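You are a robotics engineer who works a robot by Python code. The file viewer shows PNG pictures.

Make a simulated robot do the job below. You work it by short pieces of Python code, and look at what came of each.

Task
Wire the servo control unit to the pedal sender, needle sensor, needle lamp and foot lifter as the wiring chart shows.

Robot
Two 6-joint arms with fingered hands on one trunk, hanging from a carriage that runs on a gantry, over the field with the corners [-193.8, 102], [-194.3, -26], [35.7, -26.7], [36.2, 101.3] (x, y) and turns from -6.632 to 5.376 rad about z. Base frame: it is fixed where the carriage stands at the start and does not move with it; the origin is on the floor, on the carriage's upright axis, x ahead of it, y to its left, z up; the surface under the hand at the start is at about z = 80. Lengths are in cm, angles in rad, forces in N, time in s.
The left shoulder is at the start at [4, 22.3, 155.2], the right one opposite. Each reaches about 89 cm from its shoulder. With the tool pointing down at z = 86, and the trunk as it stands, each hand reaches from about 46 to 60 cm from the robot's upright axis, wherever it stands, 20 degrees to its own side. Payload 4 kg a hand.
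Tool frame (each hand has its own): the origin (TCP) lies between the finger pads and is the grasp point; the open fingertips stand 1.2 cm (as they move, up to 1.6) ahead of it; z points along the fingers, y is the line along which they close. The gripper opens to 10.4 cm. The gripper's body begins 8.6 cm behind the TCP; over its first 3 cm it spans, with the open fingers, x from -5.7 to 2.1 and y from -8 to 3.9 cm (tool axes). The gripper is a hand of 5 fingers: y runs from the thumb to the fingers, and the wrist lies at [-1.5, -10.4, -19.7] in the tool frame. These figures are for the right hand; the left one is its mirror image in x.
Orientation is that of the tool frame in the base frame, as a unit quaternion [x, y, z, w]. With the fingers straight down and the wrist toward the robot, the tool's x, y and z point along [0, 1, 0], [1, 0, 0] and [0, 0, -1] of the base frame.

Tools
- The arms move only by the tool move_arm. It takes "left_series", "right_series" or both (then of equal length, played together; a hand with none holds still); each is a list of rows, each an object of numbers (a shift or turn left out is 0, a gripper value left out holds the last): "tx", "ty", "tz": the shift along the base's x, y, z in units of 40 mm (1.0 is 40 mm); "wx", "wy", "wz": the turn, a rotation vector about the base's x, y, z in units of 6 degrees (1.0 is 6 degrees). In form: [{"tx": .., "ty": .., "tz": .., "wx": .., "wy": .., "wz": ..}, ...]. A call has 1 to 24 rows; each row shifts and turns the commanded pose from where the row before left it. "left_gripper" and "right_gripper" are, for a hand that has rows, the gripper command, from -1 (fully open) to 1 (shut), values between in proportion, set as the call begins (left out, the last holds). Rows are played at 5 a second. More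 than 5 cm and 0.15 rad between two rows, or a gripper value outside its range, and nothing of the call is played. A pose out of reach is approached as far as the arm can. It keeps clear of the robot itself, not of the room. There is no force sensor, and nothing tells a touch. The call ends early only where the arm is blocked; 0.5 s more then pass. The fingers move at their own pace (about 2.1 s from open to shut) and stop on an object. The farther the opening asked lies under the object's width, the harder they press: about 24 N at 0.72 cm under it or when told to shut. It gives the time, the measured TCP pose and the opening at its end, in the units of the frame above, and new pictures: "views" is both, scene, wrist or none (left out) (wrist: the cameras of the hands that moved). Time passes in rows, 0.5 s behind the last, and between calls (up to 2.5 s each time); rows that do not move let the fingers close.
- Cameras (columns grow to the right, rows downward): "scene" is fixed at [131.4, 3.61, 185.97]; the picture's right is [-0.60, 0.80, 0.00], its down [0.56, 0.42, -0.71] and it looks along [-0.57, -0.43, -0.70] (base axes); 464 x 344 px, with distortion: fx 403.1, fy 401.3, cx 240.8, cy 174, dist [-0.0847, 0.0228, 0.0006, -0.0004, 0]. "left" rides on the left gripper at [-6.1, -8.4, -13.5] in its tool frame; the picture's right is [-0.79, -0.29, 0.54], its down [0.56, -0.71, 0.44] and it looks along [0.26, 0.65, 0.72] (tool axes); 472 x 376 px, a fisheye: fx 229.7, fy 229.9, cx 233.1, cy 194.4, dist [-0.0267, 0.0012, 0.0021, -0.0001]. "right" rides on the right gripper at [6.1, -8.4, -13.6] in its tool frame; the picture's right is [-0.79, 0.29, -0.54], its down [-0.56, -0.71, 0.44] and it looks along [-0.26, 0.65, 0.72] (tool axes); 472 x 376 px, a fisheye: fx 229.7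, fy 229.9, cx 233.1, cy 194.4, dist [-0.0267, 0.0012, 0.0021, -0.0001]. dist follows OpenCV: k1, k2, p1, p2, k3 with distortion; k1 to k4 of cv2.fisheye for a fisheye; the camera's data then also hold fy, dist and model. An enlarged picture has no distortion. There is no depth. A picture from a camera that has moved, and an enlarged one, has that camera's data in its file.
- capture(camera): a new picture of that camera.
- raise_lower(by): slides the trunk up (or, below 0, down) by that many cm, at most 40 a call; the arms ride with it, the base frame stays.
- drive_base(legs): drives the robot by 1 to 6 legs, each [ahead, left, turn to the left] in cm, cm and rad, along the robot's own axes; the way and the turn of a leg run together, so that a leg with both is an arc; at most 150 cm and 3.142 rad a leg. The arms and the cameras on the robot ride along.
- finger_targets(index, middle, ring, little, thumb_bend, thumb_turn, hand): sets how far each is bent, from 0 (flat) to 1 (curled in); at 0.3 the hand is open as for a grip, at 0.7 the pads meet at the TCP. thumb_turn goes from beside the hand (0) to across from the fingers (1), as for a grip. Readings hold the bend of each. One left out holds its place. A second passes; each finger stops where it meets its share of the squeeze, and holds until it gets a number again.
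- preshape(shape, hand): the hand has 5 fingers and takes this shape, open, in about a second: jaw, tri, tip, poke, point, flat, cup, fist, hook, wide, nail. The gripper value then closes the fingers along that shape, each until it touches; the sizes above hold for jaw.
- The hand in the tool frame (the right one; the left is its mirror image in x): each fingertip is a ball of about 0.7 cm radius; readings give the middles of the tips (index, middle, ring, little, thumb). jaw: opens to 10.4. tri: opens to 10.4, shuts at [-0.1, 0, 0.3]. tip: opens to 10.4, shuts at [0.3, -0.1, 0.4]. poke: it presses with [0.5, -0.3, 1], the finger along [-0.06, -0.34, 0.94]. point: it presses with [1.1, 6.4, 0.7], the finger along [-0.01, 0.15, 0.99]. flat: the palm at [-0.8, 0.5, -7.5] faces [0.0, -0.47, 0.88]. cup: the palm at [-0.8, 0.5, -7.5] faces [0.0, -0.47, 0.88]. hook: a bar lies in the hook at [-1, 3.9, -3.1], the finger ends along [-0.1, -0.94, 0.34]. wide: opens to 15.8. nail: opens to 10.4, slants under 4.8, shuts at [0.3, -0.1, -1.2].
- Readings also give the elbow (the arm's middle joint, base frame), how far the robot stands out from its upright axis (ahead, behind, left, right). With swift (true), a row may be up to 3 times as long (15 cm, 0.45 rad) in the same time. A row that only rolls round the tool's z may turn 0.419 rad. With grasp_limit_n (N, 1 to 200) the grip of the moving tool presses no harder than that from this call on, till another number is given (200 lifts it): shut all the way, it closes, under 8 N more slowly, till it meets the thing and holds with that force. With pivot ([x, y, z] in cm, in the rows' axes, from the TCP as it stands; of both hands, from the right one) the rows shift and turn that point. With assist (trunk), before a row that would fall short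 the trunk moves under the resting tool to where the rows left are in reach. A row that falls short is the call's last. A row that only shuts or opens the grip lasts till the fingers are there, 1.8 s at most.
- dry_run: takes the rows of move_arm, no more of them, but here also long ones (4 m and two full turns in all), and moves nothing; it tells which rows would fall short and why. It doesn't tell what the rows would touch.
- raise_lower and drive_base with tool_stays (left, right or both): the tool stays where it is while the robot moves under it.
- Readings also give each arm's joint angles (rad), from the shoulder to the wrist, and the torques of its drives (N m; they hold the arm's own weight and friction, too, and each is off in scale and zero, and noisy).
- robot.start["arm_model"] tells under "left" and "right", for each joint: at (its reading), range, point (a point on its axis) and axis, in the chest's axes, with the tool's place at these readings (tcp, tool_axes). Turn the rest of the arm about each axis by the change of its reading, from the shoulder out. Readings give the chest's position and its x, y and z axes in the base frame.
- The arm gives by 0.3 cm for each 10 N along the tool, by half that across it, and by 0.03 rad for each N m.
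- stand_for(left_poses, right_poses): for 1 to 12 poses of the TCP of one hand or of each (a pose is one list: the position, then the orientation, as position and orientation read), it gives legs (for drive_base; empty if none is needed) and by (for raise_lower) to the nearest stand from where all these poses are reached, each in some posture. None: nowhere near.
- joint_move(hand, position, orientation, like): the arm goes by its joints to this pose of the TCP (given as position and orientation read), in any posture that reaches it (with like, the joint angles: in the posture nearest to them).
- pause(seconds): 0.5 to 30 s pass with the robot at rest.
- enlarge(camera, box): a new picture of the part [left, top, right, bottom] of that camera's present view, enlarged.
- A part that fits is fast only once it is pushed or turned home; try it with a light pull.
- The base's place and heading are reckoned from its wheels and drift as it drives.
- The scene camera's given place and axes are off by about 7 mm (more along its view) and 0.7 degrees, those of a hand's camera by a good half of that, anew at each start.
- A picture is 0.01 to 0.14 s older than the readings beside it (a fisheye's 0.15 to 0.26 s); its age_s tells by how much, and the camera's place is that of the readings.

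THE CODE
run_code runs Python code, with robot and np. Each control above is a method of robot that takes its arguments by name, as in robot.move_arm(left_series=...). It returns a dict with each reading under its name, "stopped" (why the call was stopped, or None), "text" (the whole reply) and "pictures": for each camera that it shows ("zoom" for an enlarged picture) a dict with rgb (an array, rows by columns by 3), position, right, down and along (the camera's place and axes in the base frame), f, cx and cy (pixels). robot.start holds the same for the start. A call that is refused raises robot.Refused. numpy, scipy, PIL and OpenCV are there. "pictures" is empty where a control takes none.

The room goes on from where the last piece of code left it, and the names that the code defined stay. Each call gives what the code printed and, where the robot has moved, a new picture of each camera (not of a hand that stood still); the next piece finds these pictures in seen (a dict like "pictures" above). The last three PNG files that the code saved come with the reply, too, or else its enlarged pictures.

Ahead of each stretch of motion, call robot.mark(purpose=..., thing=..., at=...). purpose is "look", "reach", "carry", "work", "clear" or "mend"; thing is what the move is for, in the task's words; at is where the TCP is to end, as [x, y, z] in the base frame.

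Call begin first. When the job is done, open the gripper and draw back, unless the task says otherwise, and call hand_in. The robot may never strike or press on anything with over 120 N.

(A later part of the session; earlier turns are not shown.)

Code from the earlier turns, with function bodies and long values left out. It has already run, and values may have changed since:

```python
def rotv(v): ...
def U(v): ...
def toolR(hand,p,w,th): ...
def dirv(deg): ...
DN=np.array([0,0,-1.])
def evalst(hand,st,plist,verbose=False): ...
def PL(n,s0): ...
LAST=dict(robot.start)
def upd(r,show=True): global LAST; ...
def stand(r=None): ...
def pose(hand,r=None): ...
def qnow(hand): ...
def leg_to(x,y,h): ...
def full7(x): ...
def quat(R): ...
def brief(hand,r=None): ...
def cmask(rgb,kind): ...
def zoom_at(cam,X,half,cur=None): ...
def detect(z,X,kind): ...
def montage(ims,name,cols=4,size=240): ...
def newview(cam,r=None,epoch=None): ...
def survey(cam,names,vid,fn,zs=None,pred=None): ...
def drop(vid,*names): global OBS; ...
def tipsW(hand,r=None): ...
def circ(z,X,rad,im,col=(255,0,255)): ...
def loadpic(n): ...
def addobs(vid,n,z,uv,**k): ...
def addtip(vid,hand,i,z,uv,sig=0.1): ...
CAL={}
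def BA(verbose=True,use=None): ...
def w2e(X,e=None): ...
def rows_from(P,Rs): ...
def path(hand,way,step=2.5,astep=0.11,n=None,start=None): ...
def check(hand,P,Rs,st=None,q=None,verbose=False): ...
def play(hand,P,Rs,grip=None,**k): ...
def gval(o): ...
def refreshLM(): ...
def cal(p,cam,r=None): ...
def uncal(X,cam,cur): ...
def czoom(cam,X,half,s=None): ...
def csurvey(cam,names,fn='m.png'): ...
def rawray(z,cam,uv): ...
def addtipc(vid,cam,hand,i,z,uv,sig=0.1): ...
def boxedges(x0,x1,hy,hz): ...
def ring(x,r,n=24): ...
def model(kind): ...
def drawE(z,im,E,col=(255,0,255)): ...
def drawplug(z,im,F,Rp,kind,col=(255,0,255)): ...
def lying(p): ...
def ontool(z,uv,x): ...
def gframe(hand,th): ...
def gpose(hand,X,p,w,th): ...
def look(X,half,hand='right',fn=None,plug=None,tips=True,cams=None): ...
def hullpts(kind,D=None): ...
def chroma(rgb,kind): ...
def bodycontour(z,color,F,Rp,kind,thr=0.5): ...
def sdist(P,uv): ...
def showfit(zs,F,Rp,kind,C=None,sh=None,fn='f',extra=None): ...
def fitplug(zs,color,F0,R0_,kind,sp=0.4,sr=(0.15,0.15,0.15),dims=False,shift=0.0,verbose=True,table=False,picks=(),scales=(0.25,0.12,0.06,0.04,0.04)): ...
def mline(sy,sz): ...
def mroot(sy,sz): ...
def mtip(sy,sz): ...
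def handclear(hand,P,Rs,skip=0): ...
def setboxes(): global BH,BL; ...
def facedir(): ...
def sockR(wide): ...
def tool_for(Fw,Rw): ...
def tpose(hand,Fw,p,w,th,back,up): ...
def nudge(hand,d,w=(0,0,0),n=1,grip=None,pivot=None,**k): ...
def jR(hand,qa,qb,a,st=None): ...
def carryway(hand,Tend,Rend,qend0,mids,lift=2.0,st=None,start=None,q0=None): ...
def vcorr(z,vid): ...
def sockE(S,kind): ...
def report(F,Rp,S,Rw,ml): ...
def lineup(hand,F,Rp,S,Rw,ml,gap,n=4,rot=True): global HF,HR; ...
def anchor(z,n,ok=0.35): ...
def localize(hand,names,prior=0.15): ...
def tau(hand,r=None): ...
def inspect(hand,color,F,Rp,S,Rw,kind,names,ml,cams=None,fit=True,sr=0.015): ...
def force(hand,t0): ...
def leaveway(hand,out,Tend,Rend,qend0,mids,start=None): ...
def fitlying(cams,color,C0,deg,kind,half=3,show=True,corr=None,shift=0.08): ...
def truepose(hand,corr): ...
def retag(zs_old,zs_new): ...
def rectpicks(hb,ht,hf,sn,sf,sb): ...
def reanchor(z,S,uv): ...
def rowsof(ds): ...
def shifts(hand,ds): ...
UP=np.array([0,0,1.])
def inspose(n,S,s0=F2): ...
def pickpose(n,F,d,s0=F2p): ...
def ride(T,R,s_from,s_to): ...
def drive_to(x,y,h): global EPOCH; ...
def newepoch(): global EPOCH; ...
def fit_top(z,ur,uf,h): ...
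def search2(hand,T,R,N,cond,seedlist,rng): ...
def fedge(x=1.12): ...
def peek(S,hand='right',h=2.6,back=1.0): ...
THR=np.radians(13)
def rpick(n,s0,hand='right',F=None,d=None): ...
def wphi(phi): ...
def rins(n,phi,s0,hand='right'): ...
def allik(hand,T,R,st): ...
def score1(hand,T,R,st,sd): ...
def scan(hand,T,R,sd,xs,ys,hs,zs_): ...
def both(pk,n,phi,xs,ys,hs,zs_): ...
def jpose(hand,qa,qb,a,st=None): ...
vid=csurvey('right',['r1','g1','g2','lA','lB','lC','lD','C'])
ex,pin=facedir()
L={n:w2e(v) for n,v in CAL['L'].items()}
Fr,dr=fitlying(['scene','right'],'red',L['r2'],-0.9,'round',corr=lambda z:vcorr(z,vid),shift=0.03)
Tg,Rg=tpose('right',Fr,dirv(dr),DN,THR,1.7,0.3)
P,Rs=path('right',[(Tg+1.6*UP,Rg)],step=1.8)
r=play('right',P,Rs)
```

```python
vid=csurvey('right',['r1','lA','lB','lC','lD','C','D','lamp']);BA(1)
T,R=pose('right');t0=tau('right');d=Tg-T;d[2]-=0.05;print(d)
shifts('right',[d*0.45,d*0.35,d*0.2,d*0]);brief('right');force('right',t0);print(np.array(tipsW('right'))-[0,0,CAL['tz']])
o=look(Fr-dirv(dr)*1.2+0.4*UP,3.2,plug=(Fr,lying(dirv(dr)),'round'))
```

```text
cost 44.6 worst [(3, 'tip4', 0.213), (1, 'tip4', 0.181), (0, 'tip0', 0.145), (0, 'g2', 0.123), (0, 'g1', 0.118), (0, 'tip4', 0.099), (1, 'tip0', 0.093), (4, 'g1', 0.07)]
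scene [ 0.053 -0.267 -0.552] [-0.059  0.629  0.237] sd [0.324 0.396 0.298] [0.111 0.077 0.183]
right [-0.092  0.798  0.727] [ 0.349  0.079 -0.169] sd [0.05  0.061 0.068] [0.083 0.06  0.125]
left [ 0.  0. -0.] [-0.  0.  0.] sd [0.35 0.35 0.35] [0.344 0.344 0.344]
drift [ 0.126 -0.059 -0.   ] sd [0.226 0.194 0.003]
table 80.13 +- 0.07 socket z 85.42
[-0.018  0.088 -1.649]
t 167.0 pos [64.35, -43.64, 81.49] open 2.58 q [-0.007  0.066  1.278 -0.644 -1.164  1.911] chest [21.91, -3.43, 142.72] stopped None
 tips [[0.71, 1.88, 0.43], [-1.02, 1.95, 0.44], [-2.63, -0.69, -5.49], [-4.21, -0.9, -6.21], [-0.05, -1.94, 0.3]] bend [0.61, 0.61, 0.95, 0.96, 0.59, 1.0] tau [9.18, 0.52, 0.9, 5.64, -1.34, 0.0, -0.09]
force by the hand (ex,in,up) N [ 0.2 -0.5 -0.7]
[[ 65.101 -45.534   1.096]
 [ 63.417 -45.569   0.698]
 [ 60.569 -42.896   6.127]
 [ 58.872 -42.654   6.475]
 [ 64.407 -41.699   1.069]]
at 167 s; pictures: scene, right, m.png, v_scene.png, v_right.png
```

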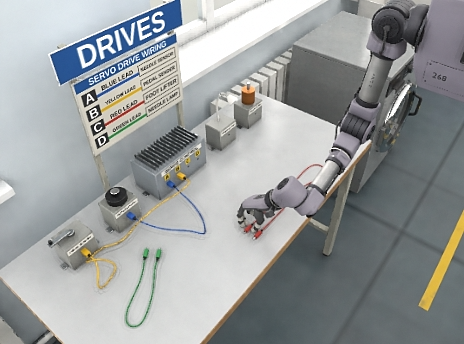

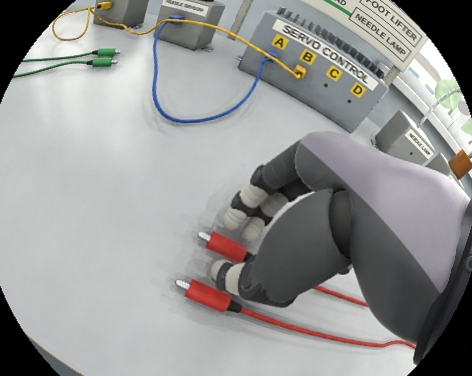

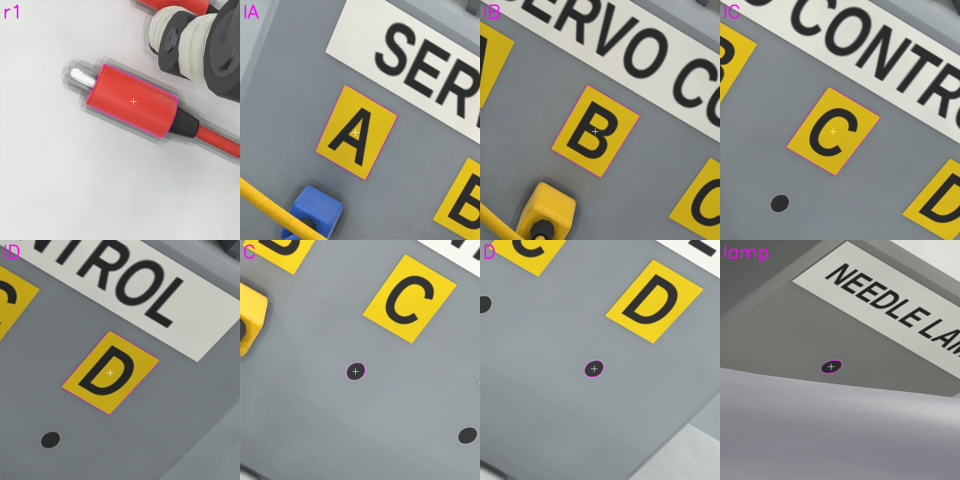

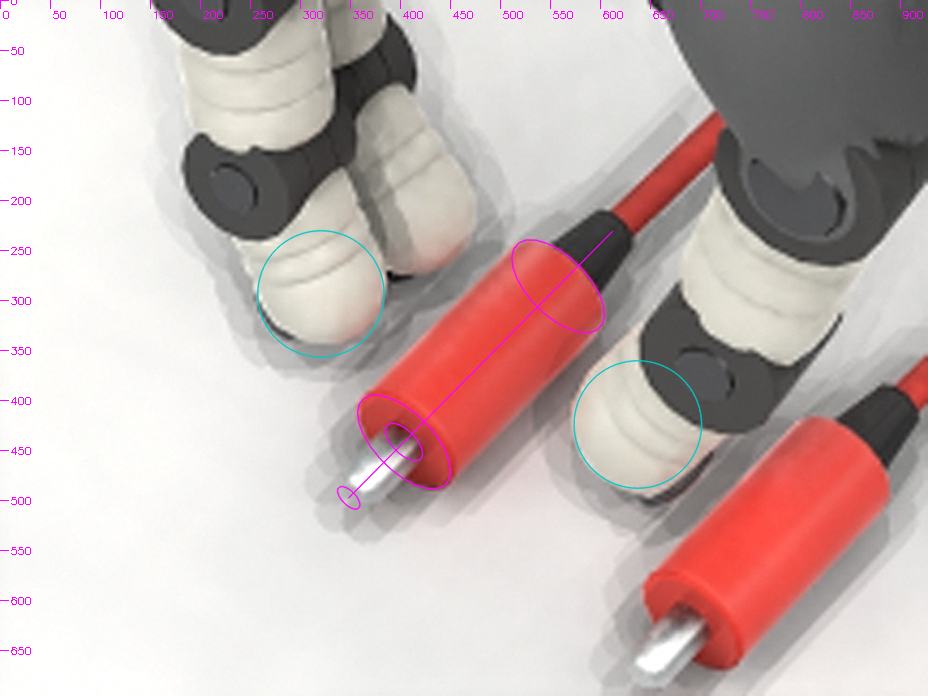

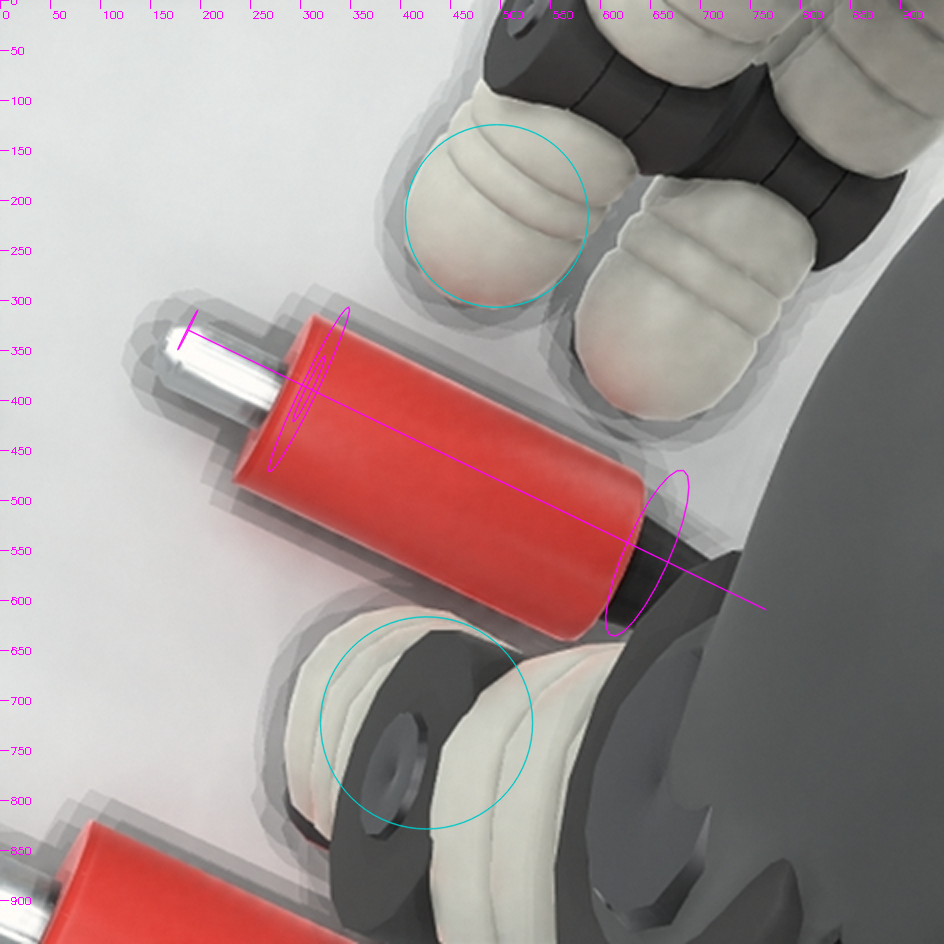

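```python
corr,x_=localize('right',['r1','lA','lB','lC','lD','C','D']);Tt,Rt=truepose('right',corr)
Fq,dq=fitlying(['scene','right'],'red',Fr-dirv(dr)*1.4,dr,'round',corr=corr,shift=0.01)
print('in hand',Rt.T@(Fq-Tt),Rt.T@dirv(dq),'nominal',Rg.T@(Fr-Tg),Rg.T@dirv(dr))
tips=np.array(LAST['right']['fingertips']) if 'right' in LAST and 'fingertips' in LAST['right'] else None
```

```text
localize [-0.21 -0.06  0.14] [-0.06  0.09  0.06] {'r1': 0.01, 'lA': 0.0, 'lB': 0.0, 'lC': 0.01, 'lD': 0.0, 'C': 0.01, 'D': 0.01}
true-read [-0.13 -0.04  0.06] [-0.12  0.16  0.05]
fit F [ 65.925 -43.753  80.776] axis [ 1.   -0.03 -0.  ] wide [0. 0. 1.] drot [-0.   0.  -0.5] sd [0.02 0.02 0.03] [0.6 0.4 0.4] shift [-0.01 -0.01 -0.01  0.01] inl [0.74, 0.74] 
front [ 65.925 -43.753  80.776] yaw -1.7
in hand [1.492 0.042 1.128] [0.975 0.011 0.222] nominal [ 1.389 -0.03   1.055] [ 0.974 -0.     0.225]
at 167 s; pictures: m.png, f0.png, f1.png
```

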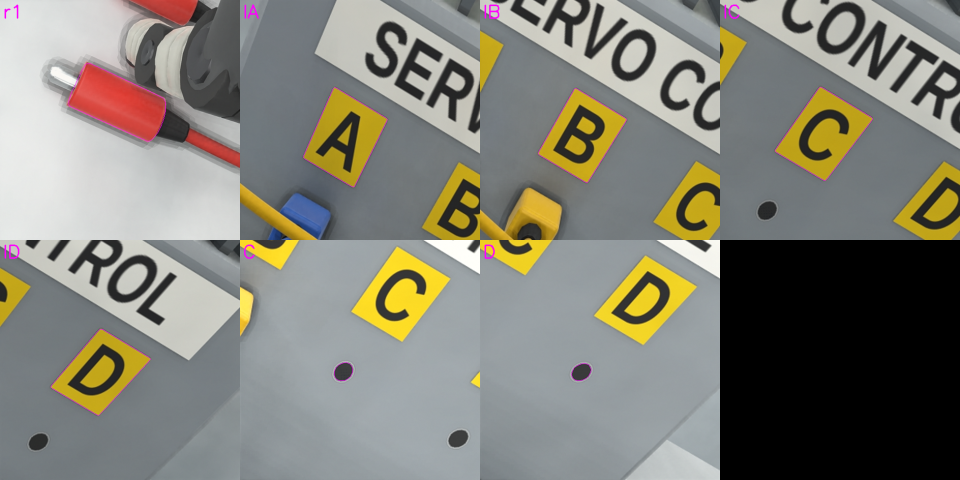

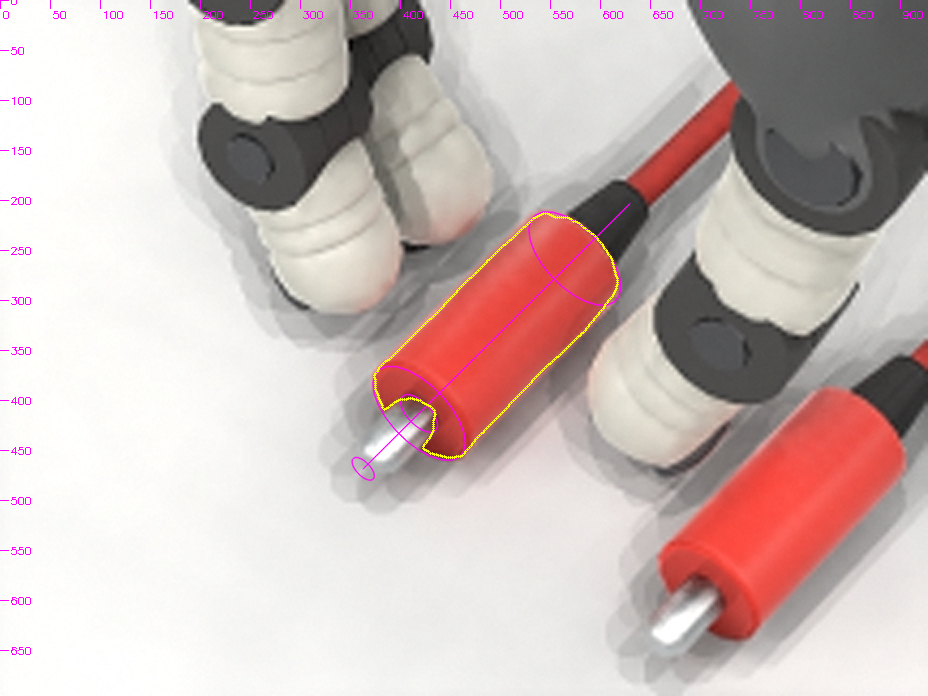

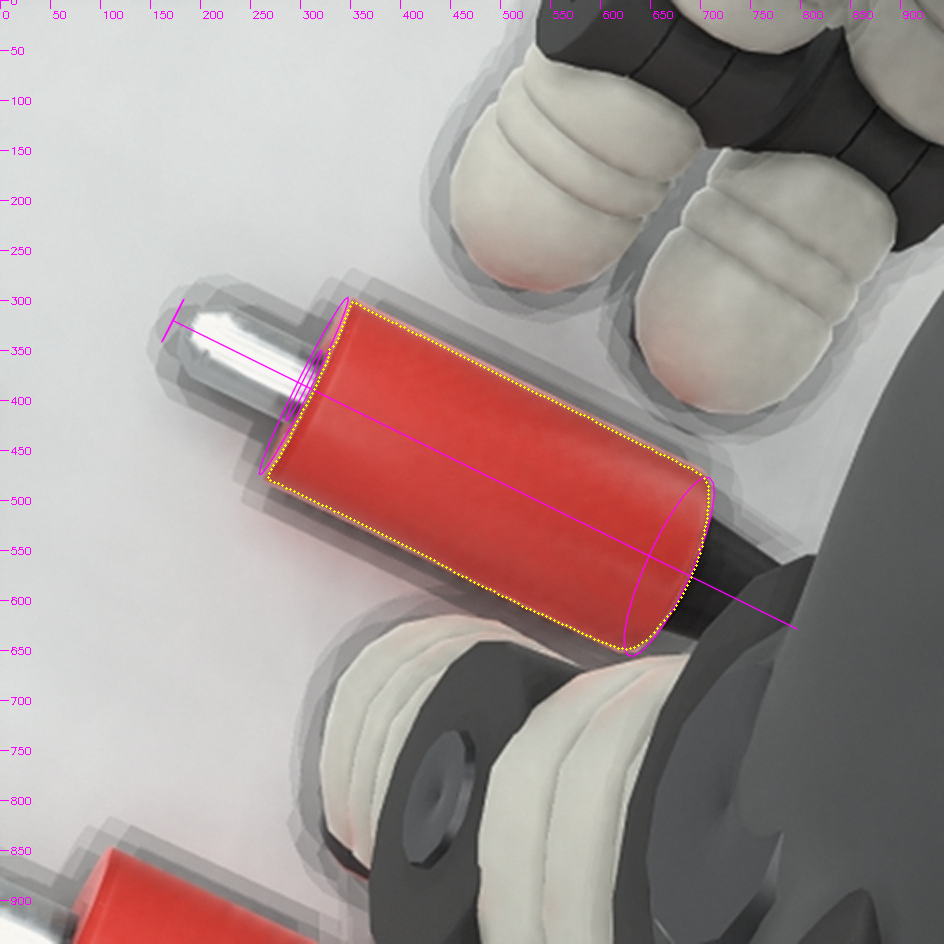

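```python
d=np.array([0.06,-0.04,-0.15])
upd(robot.move_arm(right_series=rowsof([d,0*d,0*d,0*d]),right_gripper=1.0));upd(robot.pause(seconds=0.5));brief('right');force('right',t0);print(np.array(tipsW('right'))-[0,0,CAL['tz']])
o=look(Fq-dirv(dq)*1.2+0.4*UP,3.2,plug=(Fq,lying(dirv(dq)),'round'),tips=False)
```

```text
t 168.8 pos [64.36, -43.74, 81.49] open 0.65 q [-0.003  0.066  1.272 -0.644 -1.159  1.913] chest [21.92, -3.44, 142.72] stopped None
 tips [[0.67, 0.76, 0.33], [-1.02, 0.89, 0.29], [-2.53, -0.65, -6.18], [-4.22, -0.88, -6.52], [0.08, -1.02, 0.27]] bend [0.7, 0.69, 0.99, 0.99, 0.65, 1.0] tau [7.65, 0.45, 0.94, 4.88, -0.74, -0.18, -0.16]
force by the hand (ex,in,up) N [-1.  -0.2 -2.4]
[[ 65.074 -44.512   1.191]
 [ 63.417 -44.611   0.847]
 [ 60.507 -43.044   6.813]
 [ 58.788 -42.783   6.762]
 [ 64.517 -42.722   1.123]]
at 169 s; pictures: scene, right, v_scene.png, v_right.png
```

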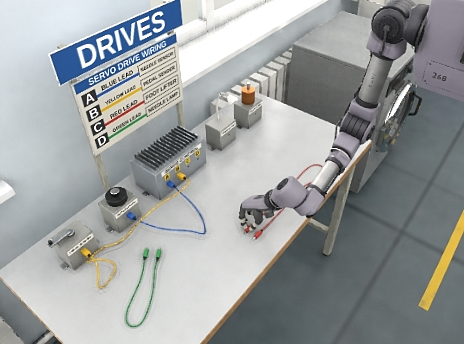

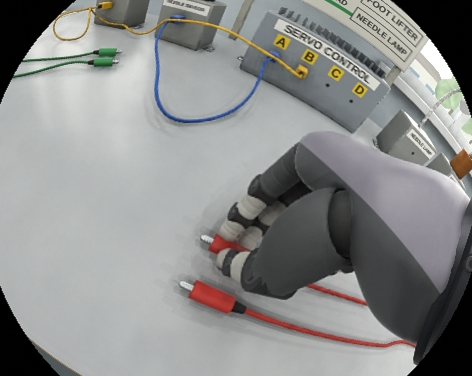

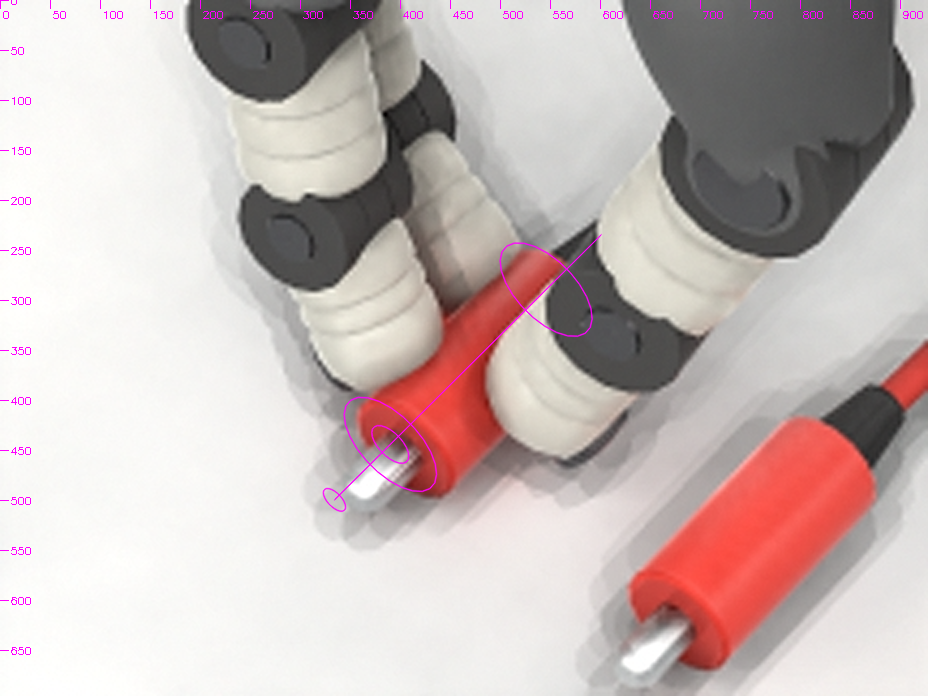

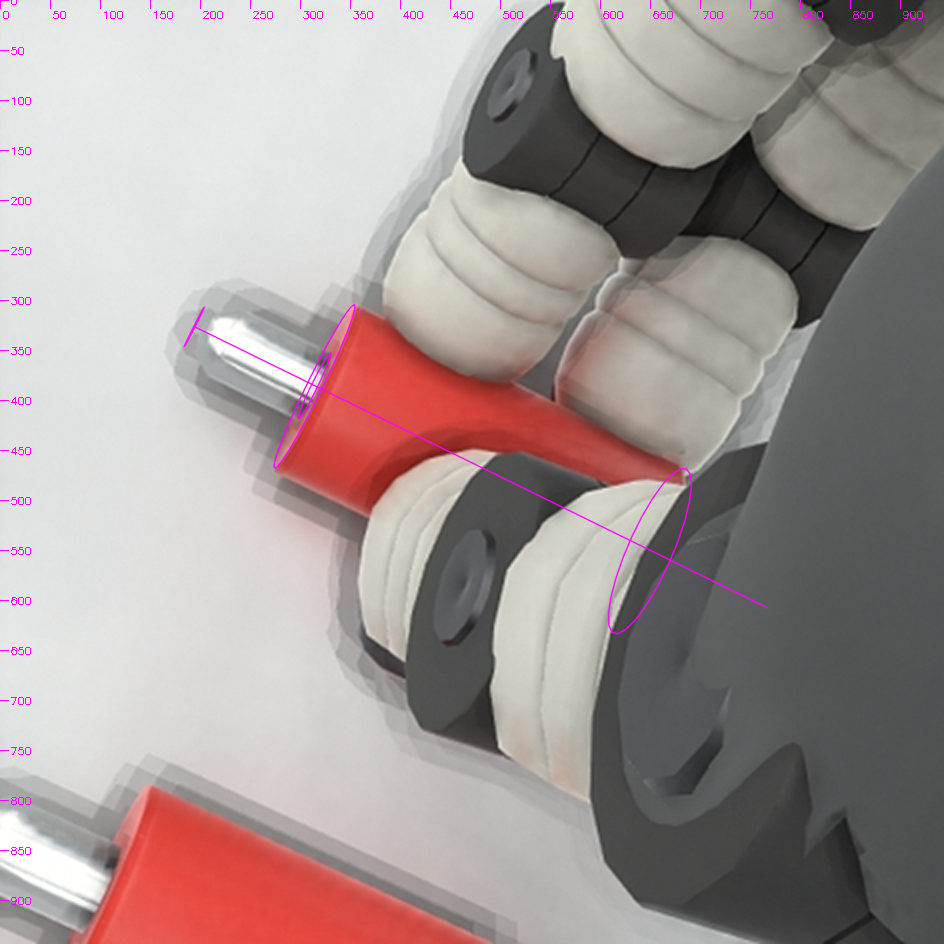

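```python
Sl=w2e(CAL['L']['lift'])
robot.mark(purpose='carry',thing='red plug to the foot lifter',at=[float(v) for v in Sl-3*pin])
shifts('right',[0.5*UP,0.8*UP,1.0*UP,0.7*UP,0*UP]);brief('right')
T,R=pose('right');F=T+R@np.array([1.45,0,1.1]);Rp=lying(R@np.array([0.975,0,0.222]))
zs=[czoom('scene',F-Rp[:,0]*1.0,2.6,2),czoom('right',F-Rp[:,0]*1.0,2.6,2)]
F,Rp,C,sh,D=fitplug(zs,'red',F,Rp,'round',shift=0.02,sr=(0.01,0.15,0.15),scales=(0.4,0.2,0.1,0.06,0.04));showfit(zs,F,Rp,'round',C,sh)
print('in hand',R.T@(F-T),R.T@Rp[:,0])
def tipoff(hand,F,Rp):
    o=(np.array(tipsW(hand))[[0,1,4]]-F)@Rp;print('tips in plug frame',o.round(2),'r',np.hypot(o[:,1],o[:,2]).round(2),'ang',np.degrees(np.arctan2(o[:,2],o[:,1])).round(0))
tipoff('right',F,Rp)
```

```text
t 170.3 pos [64.29, -43.69, 84.3] open 0.01 q [-0.026  0.068  1.398 -0.618 -1.244  1.848] chest [21.9, -3.42, 142.72] stopped None
 tips [[0.69, 0.31, 0.41], [-1.05, 0.22, 0.3], [-2.61, -0.7, -5.62], [-4.18, -1.03, -6.41], [-0.06, -0.48, 0.2]] bend [0.7, 0.71, 0.96, 0.97, 0.7, 1.0] tau [9.86, 1.28, 0.89, 5.8, -1.51, 0.08, -0.03]
fit F [ 65.948 -43.719  83.55 ] axis [ 1.   -0.02  0.  ] wide [0. 0. 1.] drot [0. 0. 0.] sd [0.4 0.4 0.4] [0.6 8.6 8.6] shift [0. 0. 0. 0.] inl [] 
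in hand [1.45 0.   1.1 ] [0.975 0.    0.222]
tips in plug frame [[-0.89 -0.31  0.5 ]
 [-2.62 -0.22  0.22]
 [-1.67  0.48  0.54]] r [0.59 0.31 0.72] ang [122. 135.  49.]
at 170 s; pictures: scene, right, f0.png, f1.png
```

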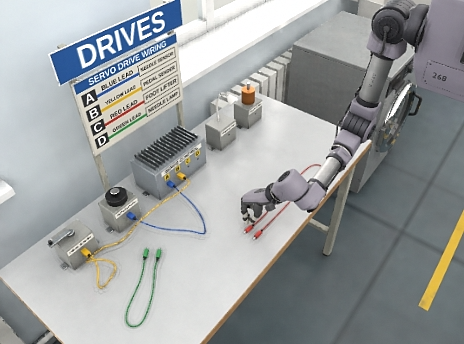

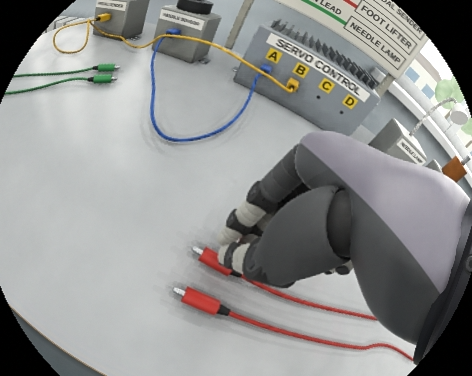

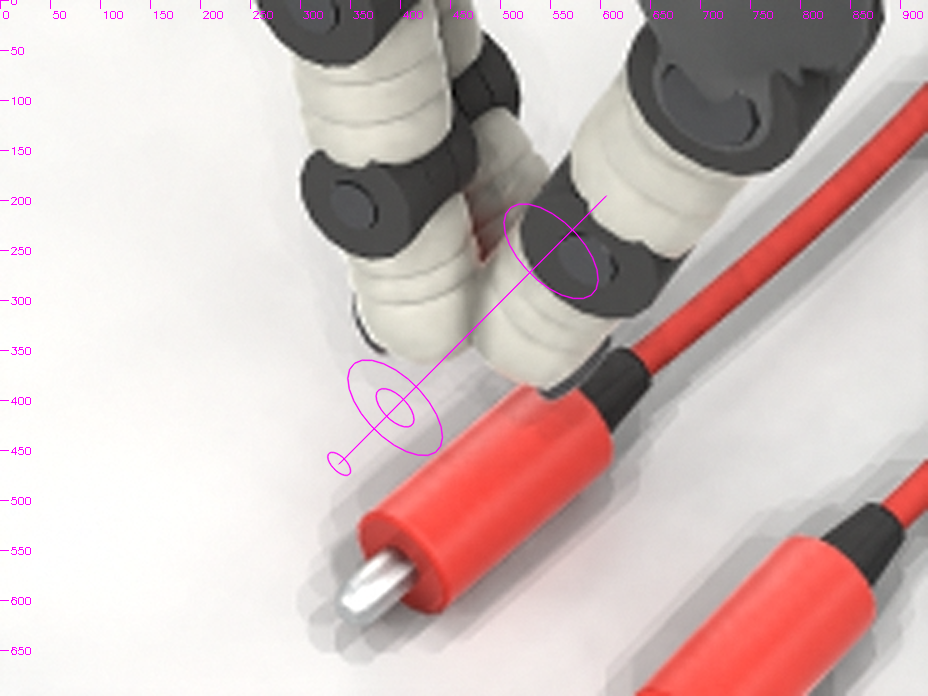

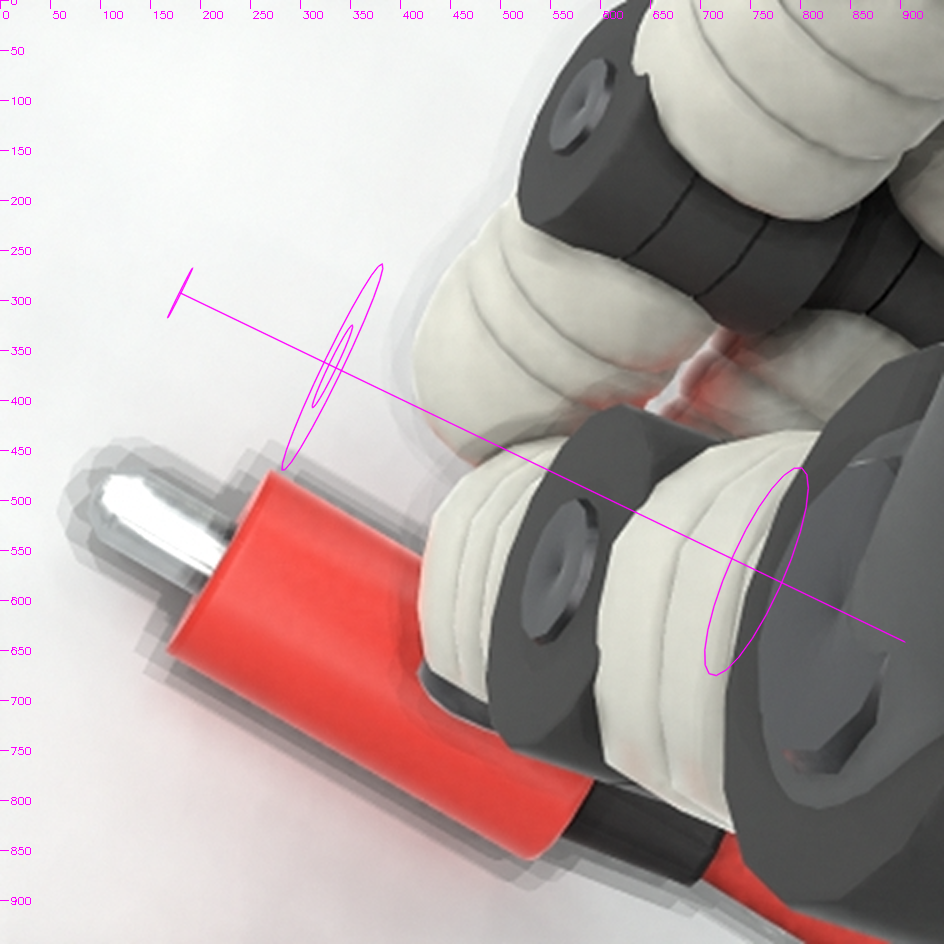

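```python
corr,x_=localize('right',['r1','lA','lB','lC','lD','C','D']);Tt,Rt=truepose('right',corr)
Fr,dr=fitlying(['scene','right'],'red',Fq-dirv(dq)*1.4,dq+5,'round',corr=corr,shift=0.01)
TIPC=np.array([[0.62,1.08,0.43],[-0.98,1.08,0.45],[0.0,-1.08,0.33]])   # index, middle, thumb at contact
def rgrasp(hand,F,p,th,back,h):
    """round plug on the table: thumb and middle tip equally low, their centres h above the plug's axis"""
    tp=TIPC*([1,1,1] if hand=='right' else[-1,1,1]);best=None
    for a in np.radians(np.arange(-20,20,0.1)):
        R=rotv(U(p)*a)@toolR(hand,p,DN,th);zz=(tp@R.T)[:,2];e=abs(zz[1]-zz[2])
        if best is None or e<best[0]:best=(e,a,R)
    e,a,R=best;W=tp@R.T;p=U(p);s=np.cross(UP,p)
    m=np.array([(0.5*W[2]+0.25*W[0]+0.25*W[1])@p,(0.5*W[2]+0.3*W[0]+0.2*W[1])@s,W[1][2]])
    T=np.array(F)+p*(-back-m[0])+s*(-m[1])+UP*(h-m[2]);return T,R,np.degrees(a)
THR=np.radians(10)
Tg,Rg,a=rgrasp('right',Fr,dirv(dr),THR,1.68,-0.08);print(Tg,a)
print(((Tg+TIPC@Rg.T-Fr)@lying(dirv(dr))).round(2));print('in hand',Rg.T@(Fr-Tg),Rg.T@dirv(dr))
```

```text
localize [0.02 0.01 0.13] [-0.08 -0.05  0.12] {'r1': 0.0, 'lA': 0.0, 'lB': 0.0, 'lC': 0.01, 'lD': 0.01, 'C': 0.01, 'D': 0.0}
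true-read [0.08 0.1  0.06] [-0.08 -0.01  0.08]
fit F [ 65.869 -43.624  80.762] axis [ 0.994 -0.107 -0.   ] wide [0. 0. 1.] drot [-0.   0.  -9.4] sd [0.02 0.02 0.02] [0.6 0.4 0.4] shift [-0.01 -0.   -0.    0.01] inl [0.71, 0.56] 
front [ 65.869 -43.624  80.762] yaw -6.1
[ 64.225 -43.398  81.147] -7.599999999999825
[[-0.97 -1.06  0.21]
 [-2.55 -1.1  -0.08]
 [-1.6   1.08 -0.08]]
in hand [ 1.566 -0.001  0.67 ] [0.985 0.    0.174]
at 170 s; pictures: m.png, f0.png, f1.png
```

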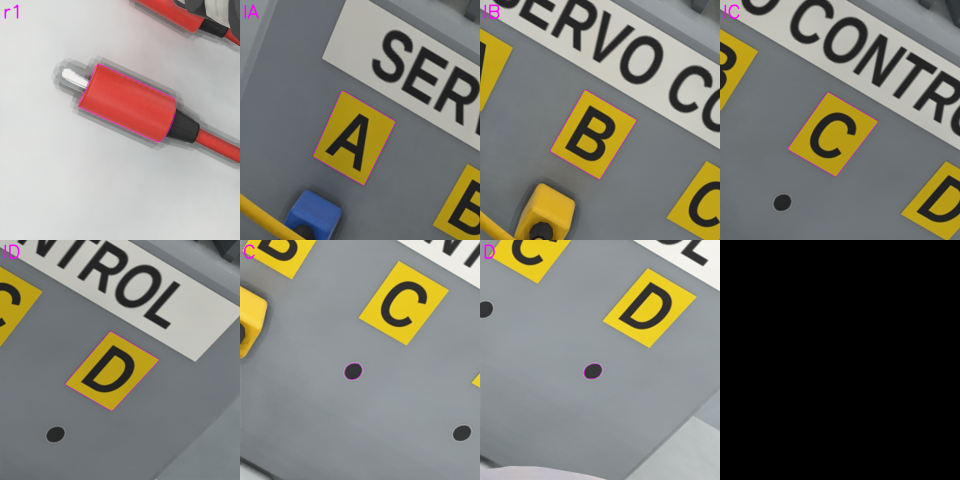

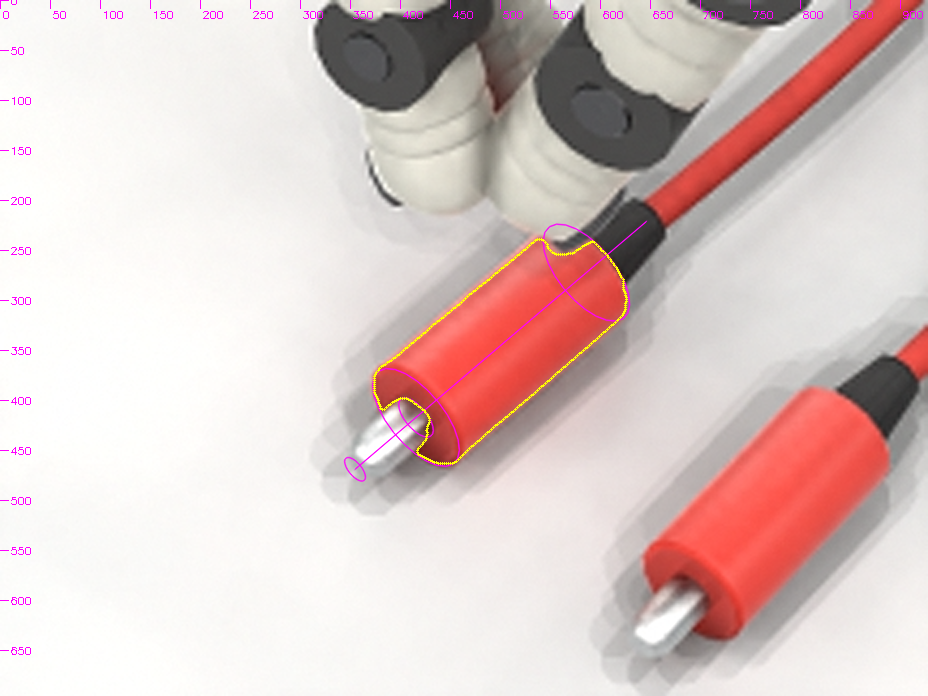

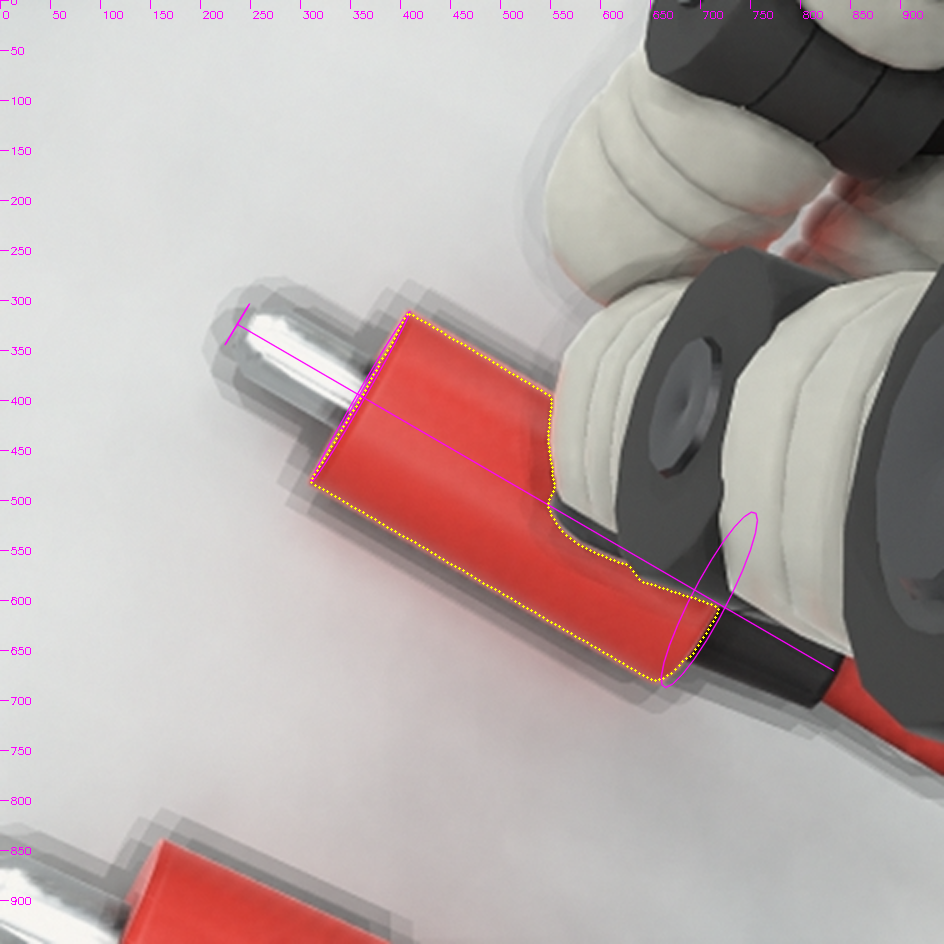

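```python
robot.mark(purpose='mend',thing='red plug: grip it lower',at=[float(v) for v in Tg])
T,R=pose('right');off=Tt-T
P,Rs=path('right',[(Tg+2.3*UP,Rg)],n=4);play('right',P,Rs,grip=gval(2.0));brief('right');t0=tau('right')
T,R=pose('right');d=Tg+0.25*UP-T
shifts('right',[d*0.45,d*0.35,d*0.2,d*0,d*0]);brief('right');force('right',t0)
corr,x_=localize('right',['lA','lB','lC','lD','C','D']);Tt,Rt=truepose('right',corr)
Fq,dq=fitlying(['scene','right'],'red',Fr-dirv(dr)*1.4,dr,'round',corr=corr,shift=0.01)
print(((Tt+np.array(LAST['right_fingertips'])[[0,1,4]]@Rt.T-Fq)@lying(dirv(dq))).round(2));print('in hand',Rt.T@(Fq-Tt),Rt.T@dirv(dq))
```

```text
t 171.6 pos [64.34, -43.48, 83.49] open 1.75 q [ 0.049  0.01   1.222 -0.826 -1.302  1.981] chest [21.89, -3.42, 142.72] stopped None
 tips [[0.66, 1.68, 0.41], [-1.01, 1.67, 0.32], [-2.61, -0.7, -5.62], [-4.19, -1.01, -6.22], [-0.05, -1.79, 0.34]] bend [0.62, 0.62, 0.95, 0.96, 0.64, 1.0] tau [10.82, 0.03, 1.04, 5.51, -1.55, -0.36, -0.06]
t 172.6 pos [64.34, -43.29, 81.44] open 1.77 q [ 0.066  0.009  1.133 -0.841 -1.253  2.035] chest [21.9, -3.42, 142.73] stopped None
 tips [[0.66, 1.68, 0.41], [-1.01, 1.67, 0.32], [-2.61, -0.7, -5.62], [-4.19, -1.01, -6.22], [-0.08, -1.67, 0.28]] bend [0.62, 0.62, 0.95, 0.96, 0.63, 1.0] tau [8.93, 0.34, 0.9, 4.97, -0.82, -0.02, -0.11]
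force by the hand (ex,in,up) N [-0.6  1.1 -2.9]
localize [ 0.   -0.01  0.02] [-0.02  0.02  0.01] {'lA': 0.0, 'lB': 0.0, 'lC': 0.01, 'lD': 0.0, 'C': 0.01, 'D': 0.01}
true-read [-0.06 -0.04  0.11] [ 0.    0.13 -0.03]
fit F [ 65.887 -43.639  80.772] axis [ 0.994 -0.106  0.001] wide [-0.001  0.001  1.   ] drot [-0.  -0.1  0. ] sd [0.02 0.02 0.03] [0.6 0.4 0.5] shift [-0. -0. -0.  0.] inl [0.75, 0.62] 
front [ 65.887 -43.639  80.772] yaw -6.1
[[-0.9  -1.57  0.73]
 [-2.56 -1.59  0.52]
 [-1.65  1.75  0.27]]
in hand [1.46  0.025 1.068] [ 0.984 -0.     0.177]
at 173 s; pictures: scene, right, m.png, f0.png, f1.png
```

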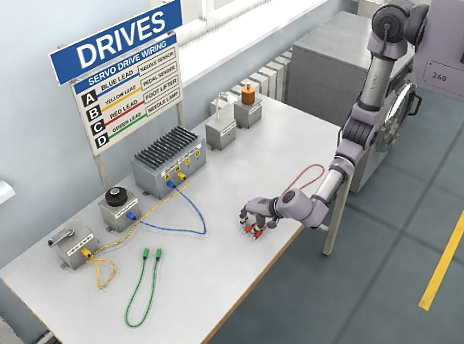

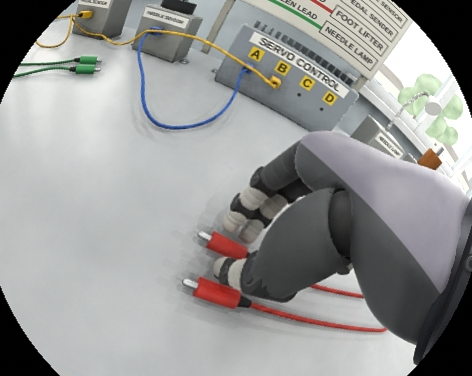

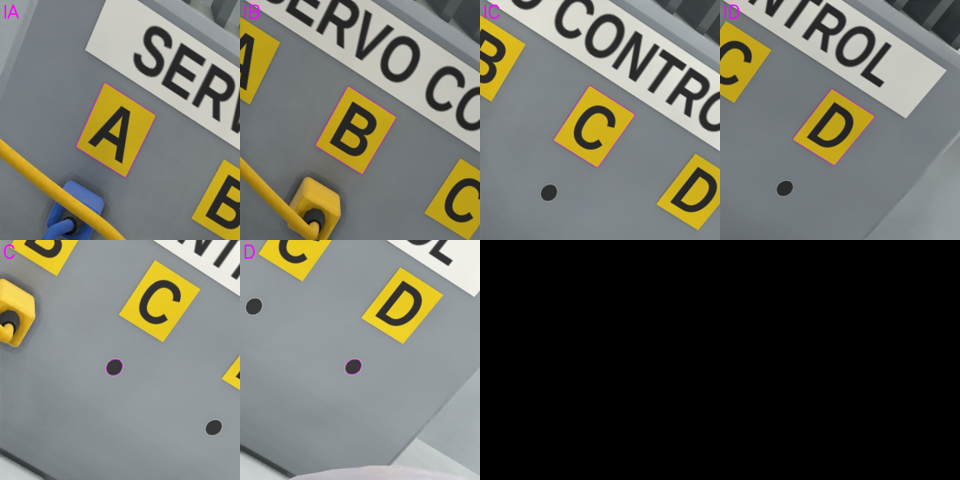

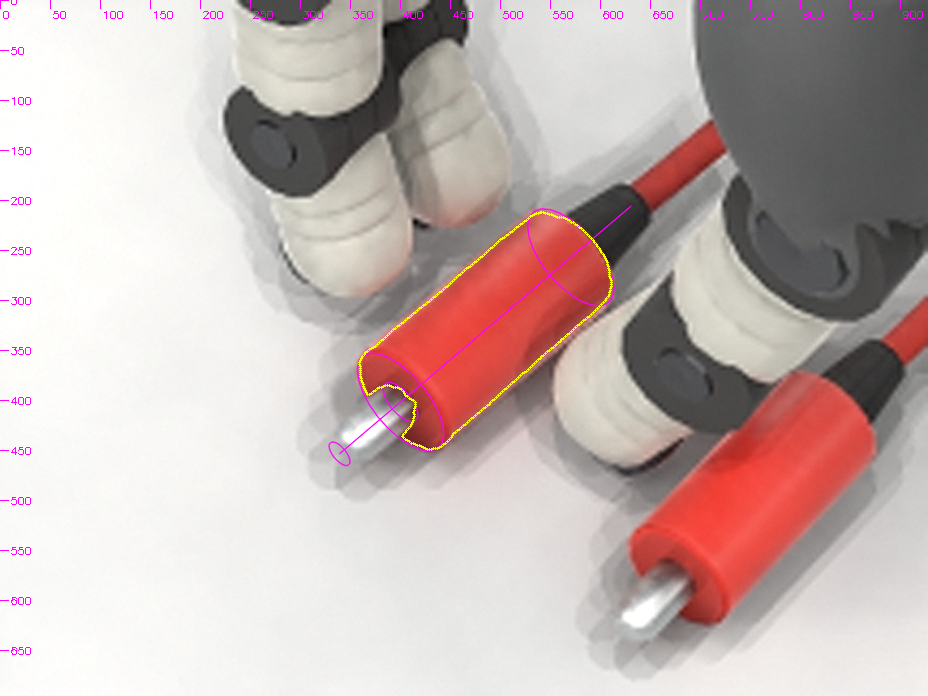

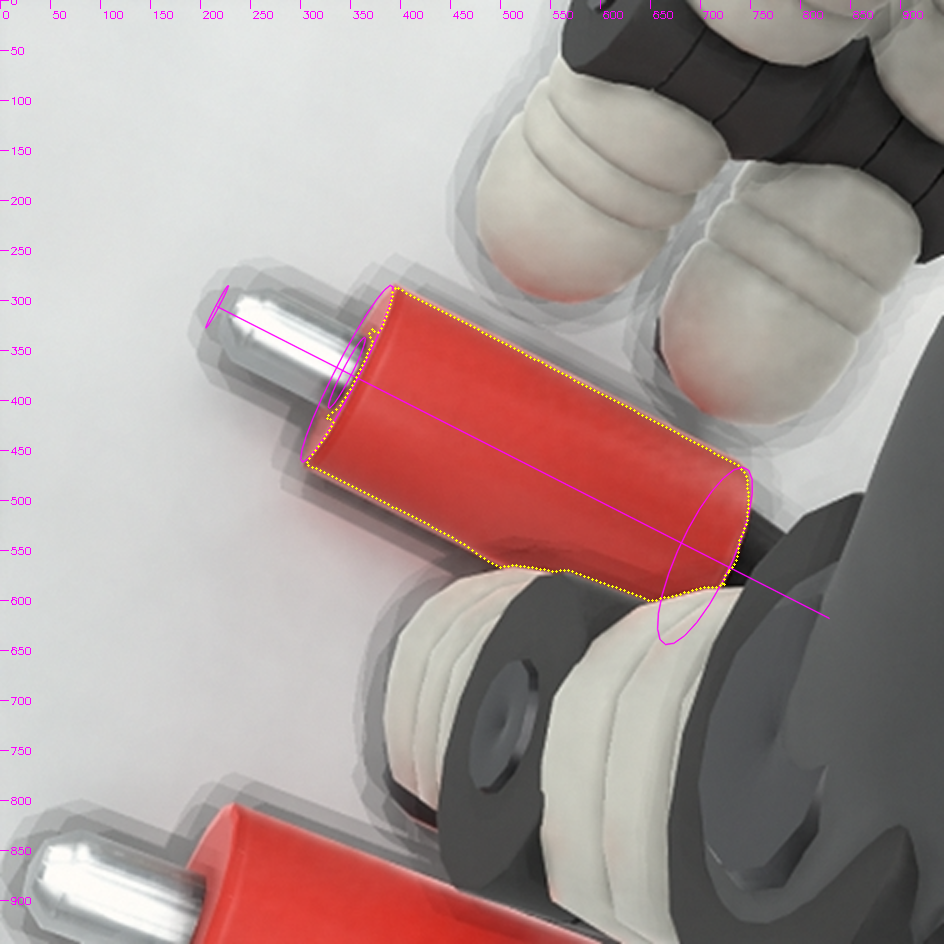

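```python
F1_,d1_=fitlying(['scene','right'],'red',w2e(CAL['L']['r1']),-1,'round',corr=corr,shift=0.01,show=False)
p=dirv(dq);s=np.cross(UP,p);T,R=pose('right');th_=tipsW('right')[4]
print('cmd-ish',T,Tg)
nudge('right',-0.22*UP-0.05*s-0.08*p,p*np.radians(4.5),n=3,pivot=th_-T);upd(robot.pause(seconds=0.5));brief('right');force('right',t0)
corr,x_=localize('right',['lA','lB','lC','lD','C','D']);Tt,Rt=truepose('right',corr)
Fq,dq=fitlying(['scene','right'],'red',Fq-dirv(dq)*1.4,dq,'round',corr=corr,shift=0.01)
print(((Tt+np.array(LAST['right_fingertips'])[[0,1,4]]@Rt.T-Fq)@lying(dirv(dq))).round(2));print('in hand',Rt.T@(Fq-Tt),Rt.T@dirv(dq))
```

```text
fit F [ 65.97  -39.849  80.769] axis [ 1.    -0.023  0.001] wide [-0.001 -0.     1.   ] drot [ 0.  -0.1 -0.3] sd [0.02 0.02 0.03] [0.6 0.4 0.4] shift [-0. -0. -0.  0.] inl [0.69, 0.73] 
front [ 65.97  -39.849  80.769] yaw -1.3
cmd-ish [ 64.34 -43.29  81.44] [ 64.225 -43.398  81.147]
t 174.2 pos [64.23, -43.62, 81.31] open 1.92 q [ 0.051  0.033  1.19  -0.724 -1.248  1.979] chest [21.91, -3.44, 142.72] stopped None
 tips [[0.66, 1.68, 0.41], [-0.97, 1.71, 0.43], [-2.61, -0.7, -5.62], [-4.19, -1.01, -6.22], [0.02, -1.91, 0.35]] bend [0.62, 0.63, 0.95, 0.96, 0.62, 1.0] tau [7.69, 0.16, 0.99, 4.11, -0.34, 0.04, -0.15]
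force by the hand (ex,in,up) N [-0.7  1.5 -5.7]
localize [-0.05  0.02  0.05] [-0.05  0.06 -0.03] {'lA': 0.01, 'lB': 0.0, 'lC': 0.01, 'lD': 0.0, 'C': 0.01, 'D': 0.01}
true-read [ 0.04  0.12 -0.03] [-0.12  0.17 -0.11]
fit F [ 65.892 -43.641  80.778] axis [ 0.994 -0.107  0.   ] wide [-0.  0.  1.] drot [-0. -0. -0.] sd [0.02 0.02 0.03] [0.6 0.4 0.5] shift [-0. -0. -0.  0.] inl [0.76, 0.55] 
front [ 65.892 -43.641  80.778] yaw -6.1
[[-0.9  -1.73  0.3 ]
 [-2.5  -1.78 -0.  ]
 [-1.55  1.85  0.06]]
in hand [ 1.516 -0.059  0.774] [0.984 0.002 0.176]
at 174 s; pictures: scene, right, m.png, f0.png, f1.png
```

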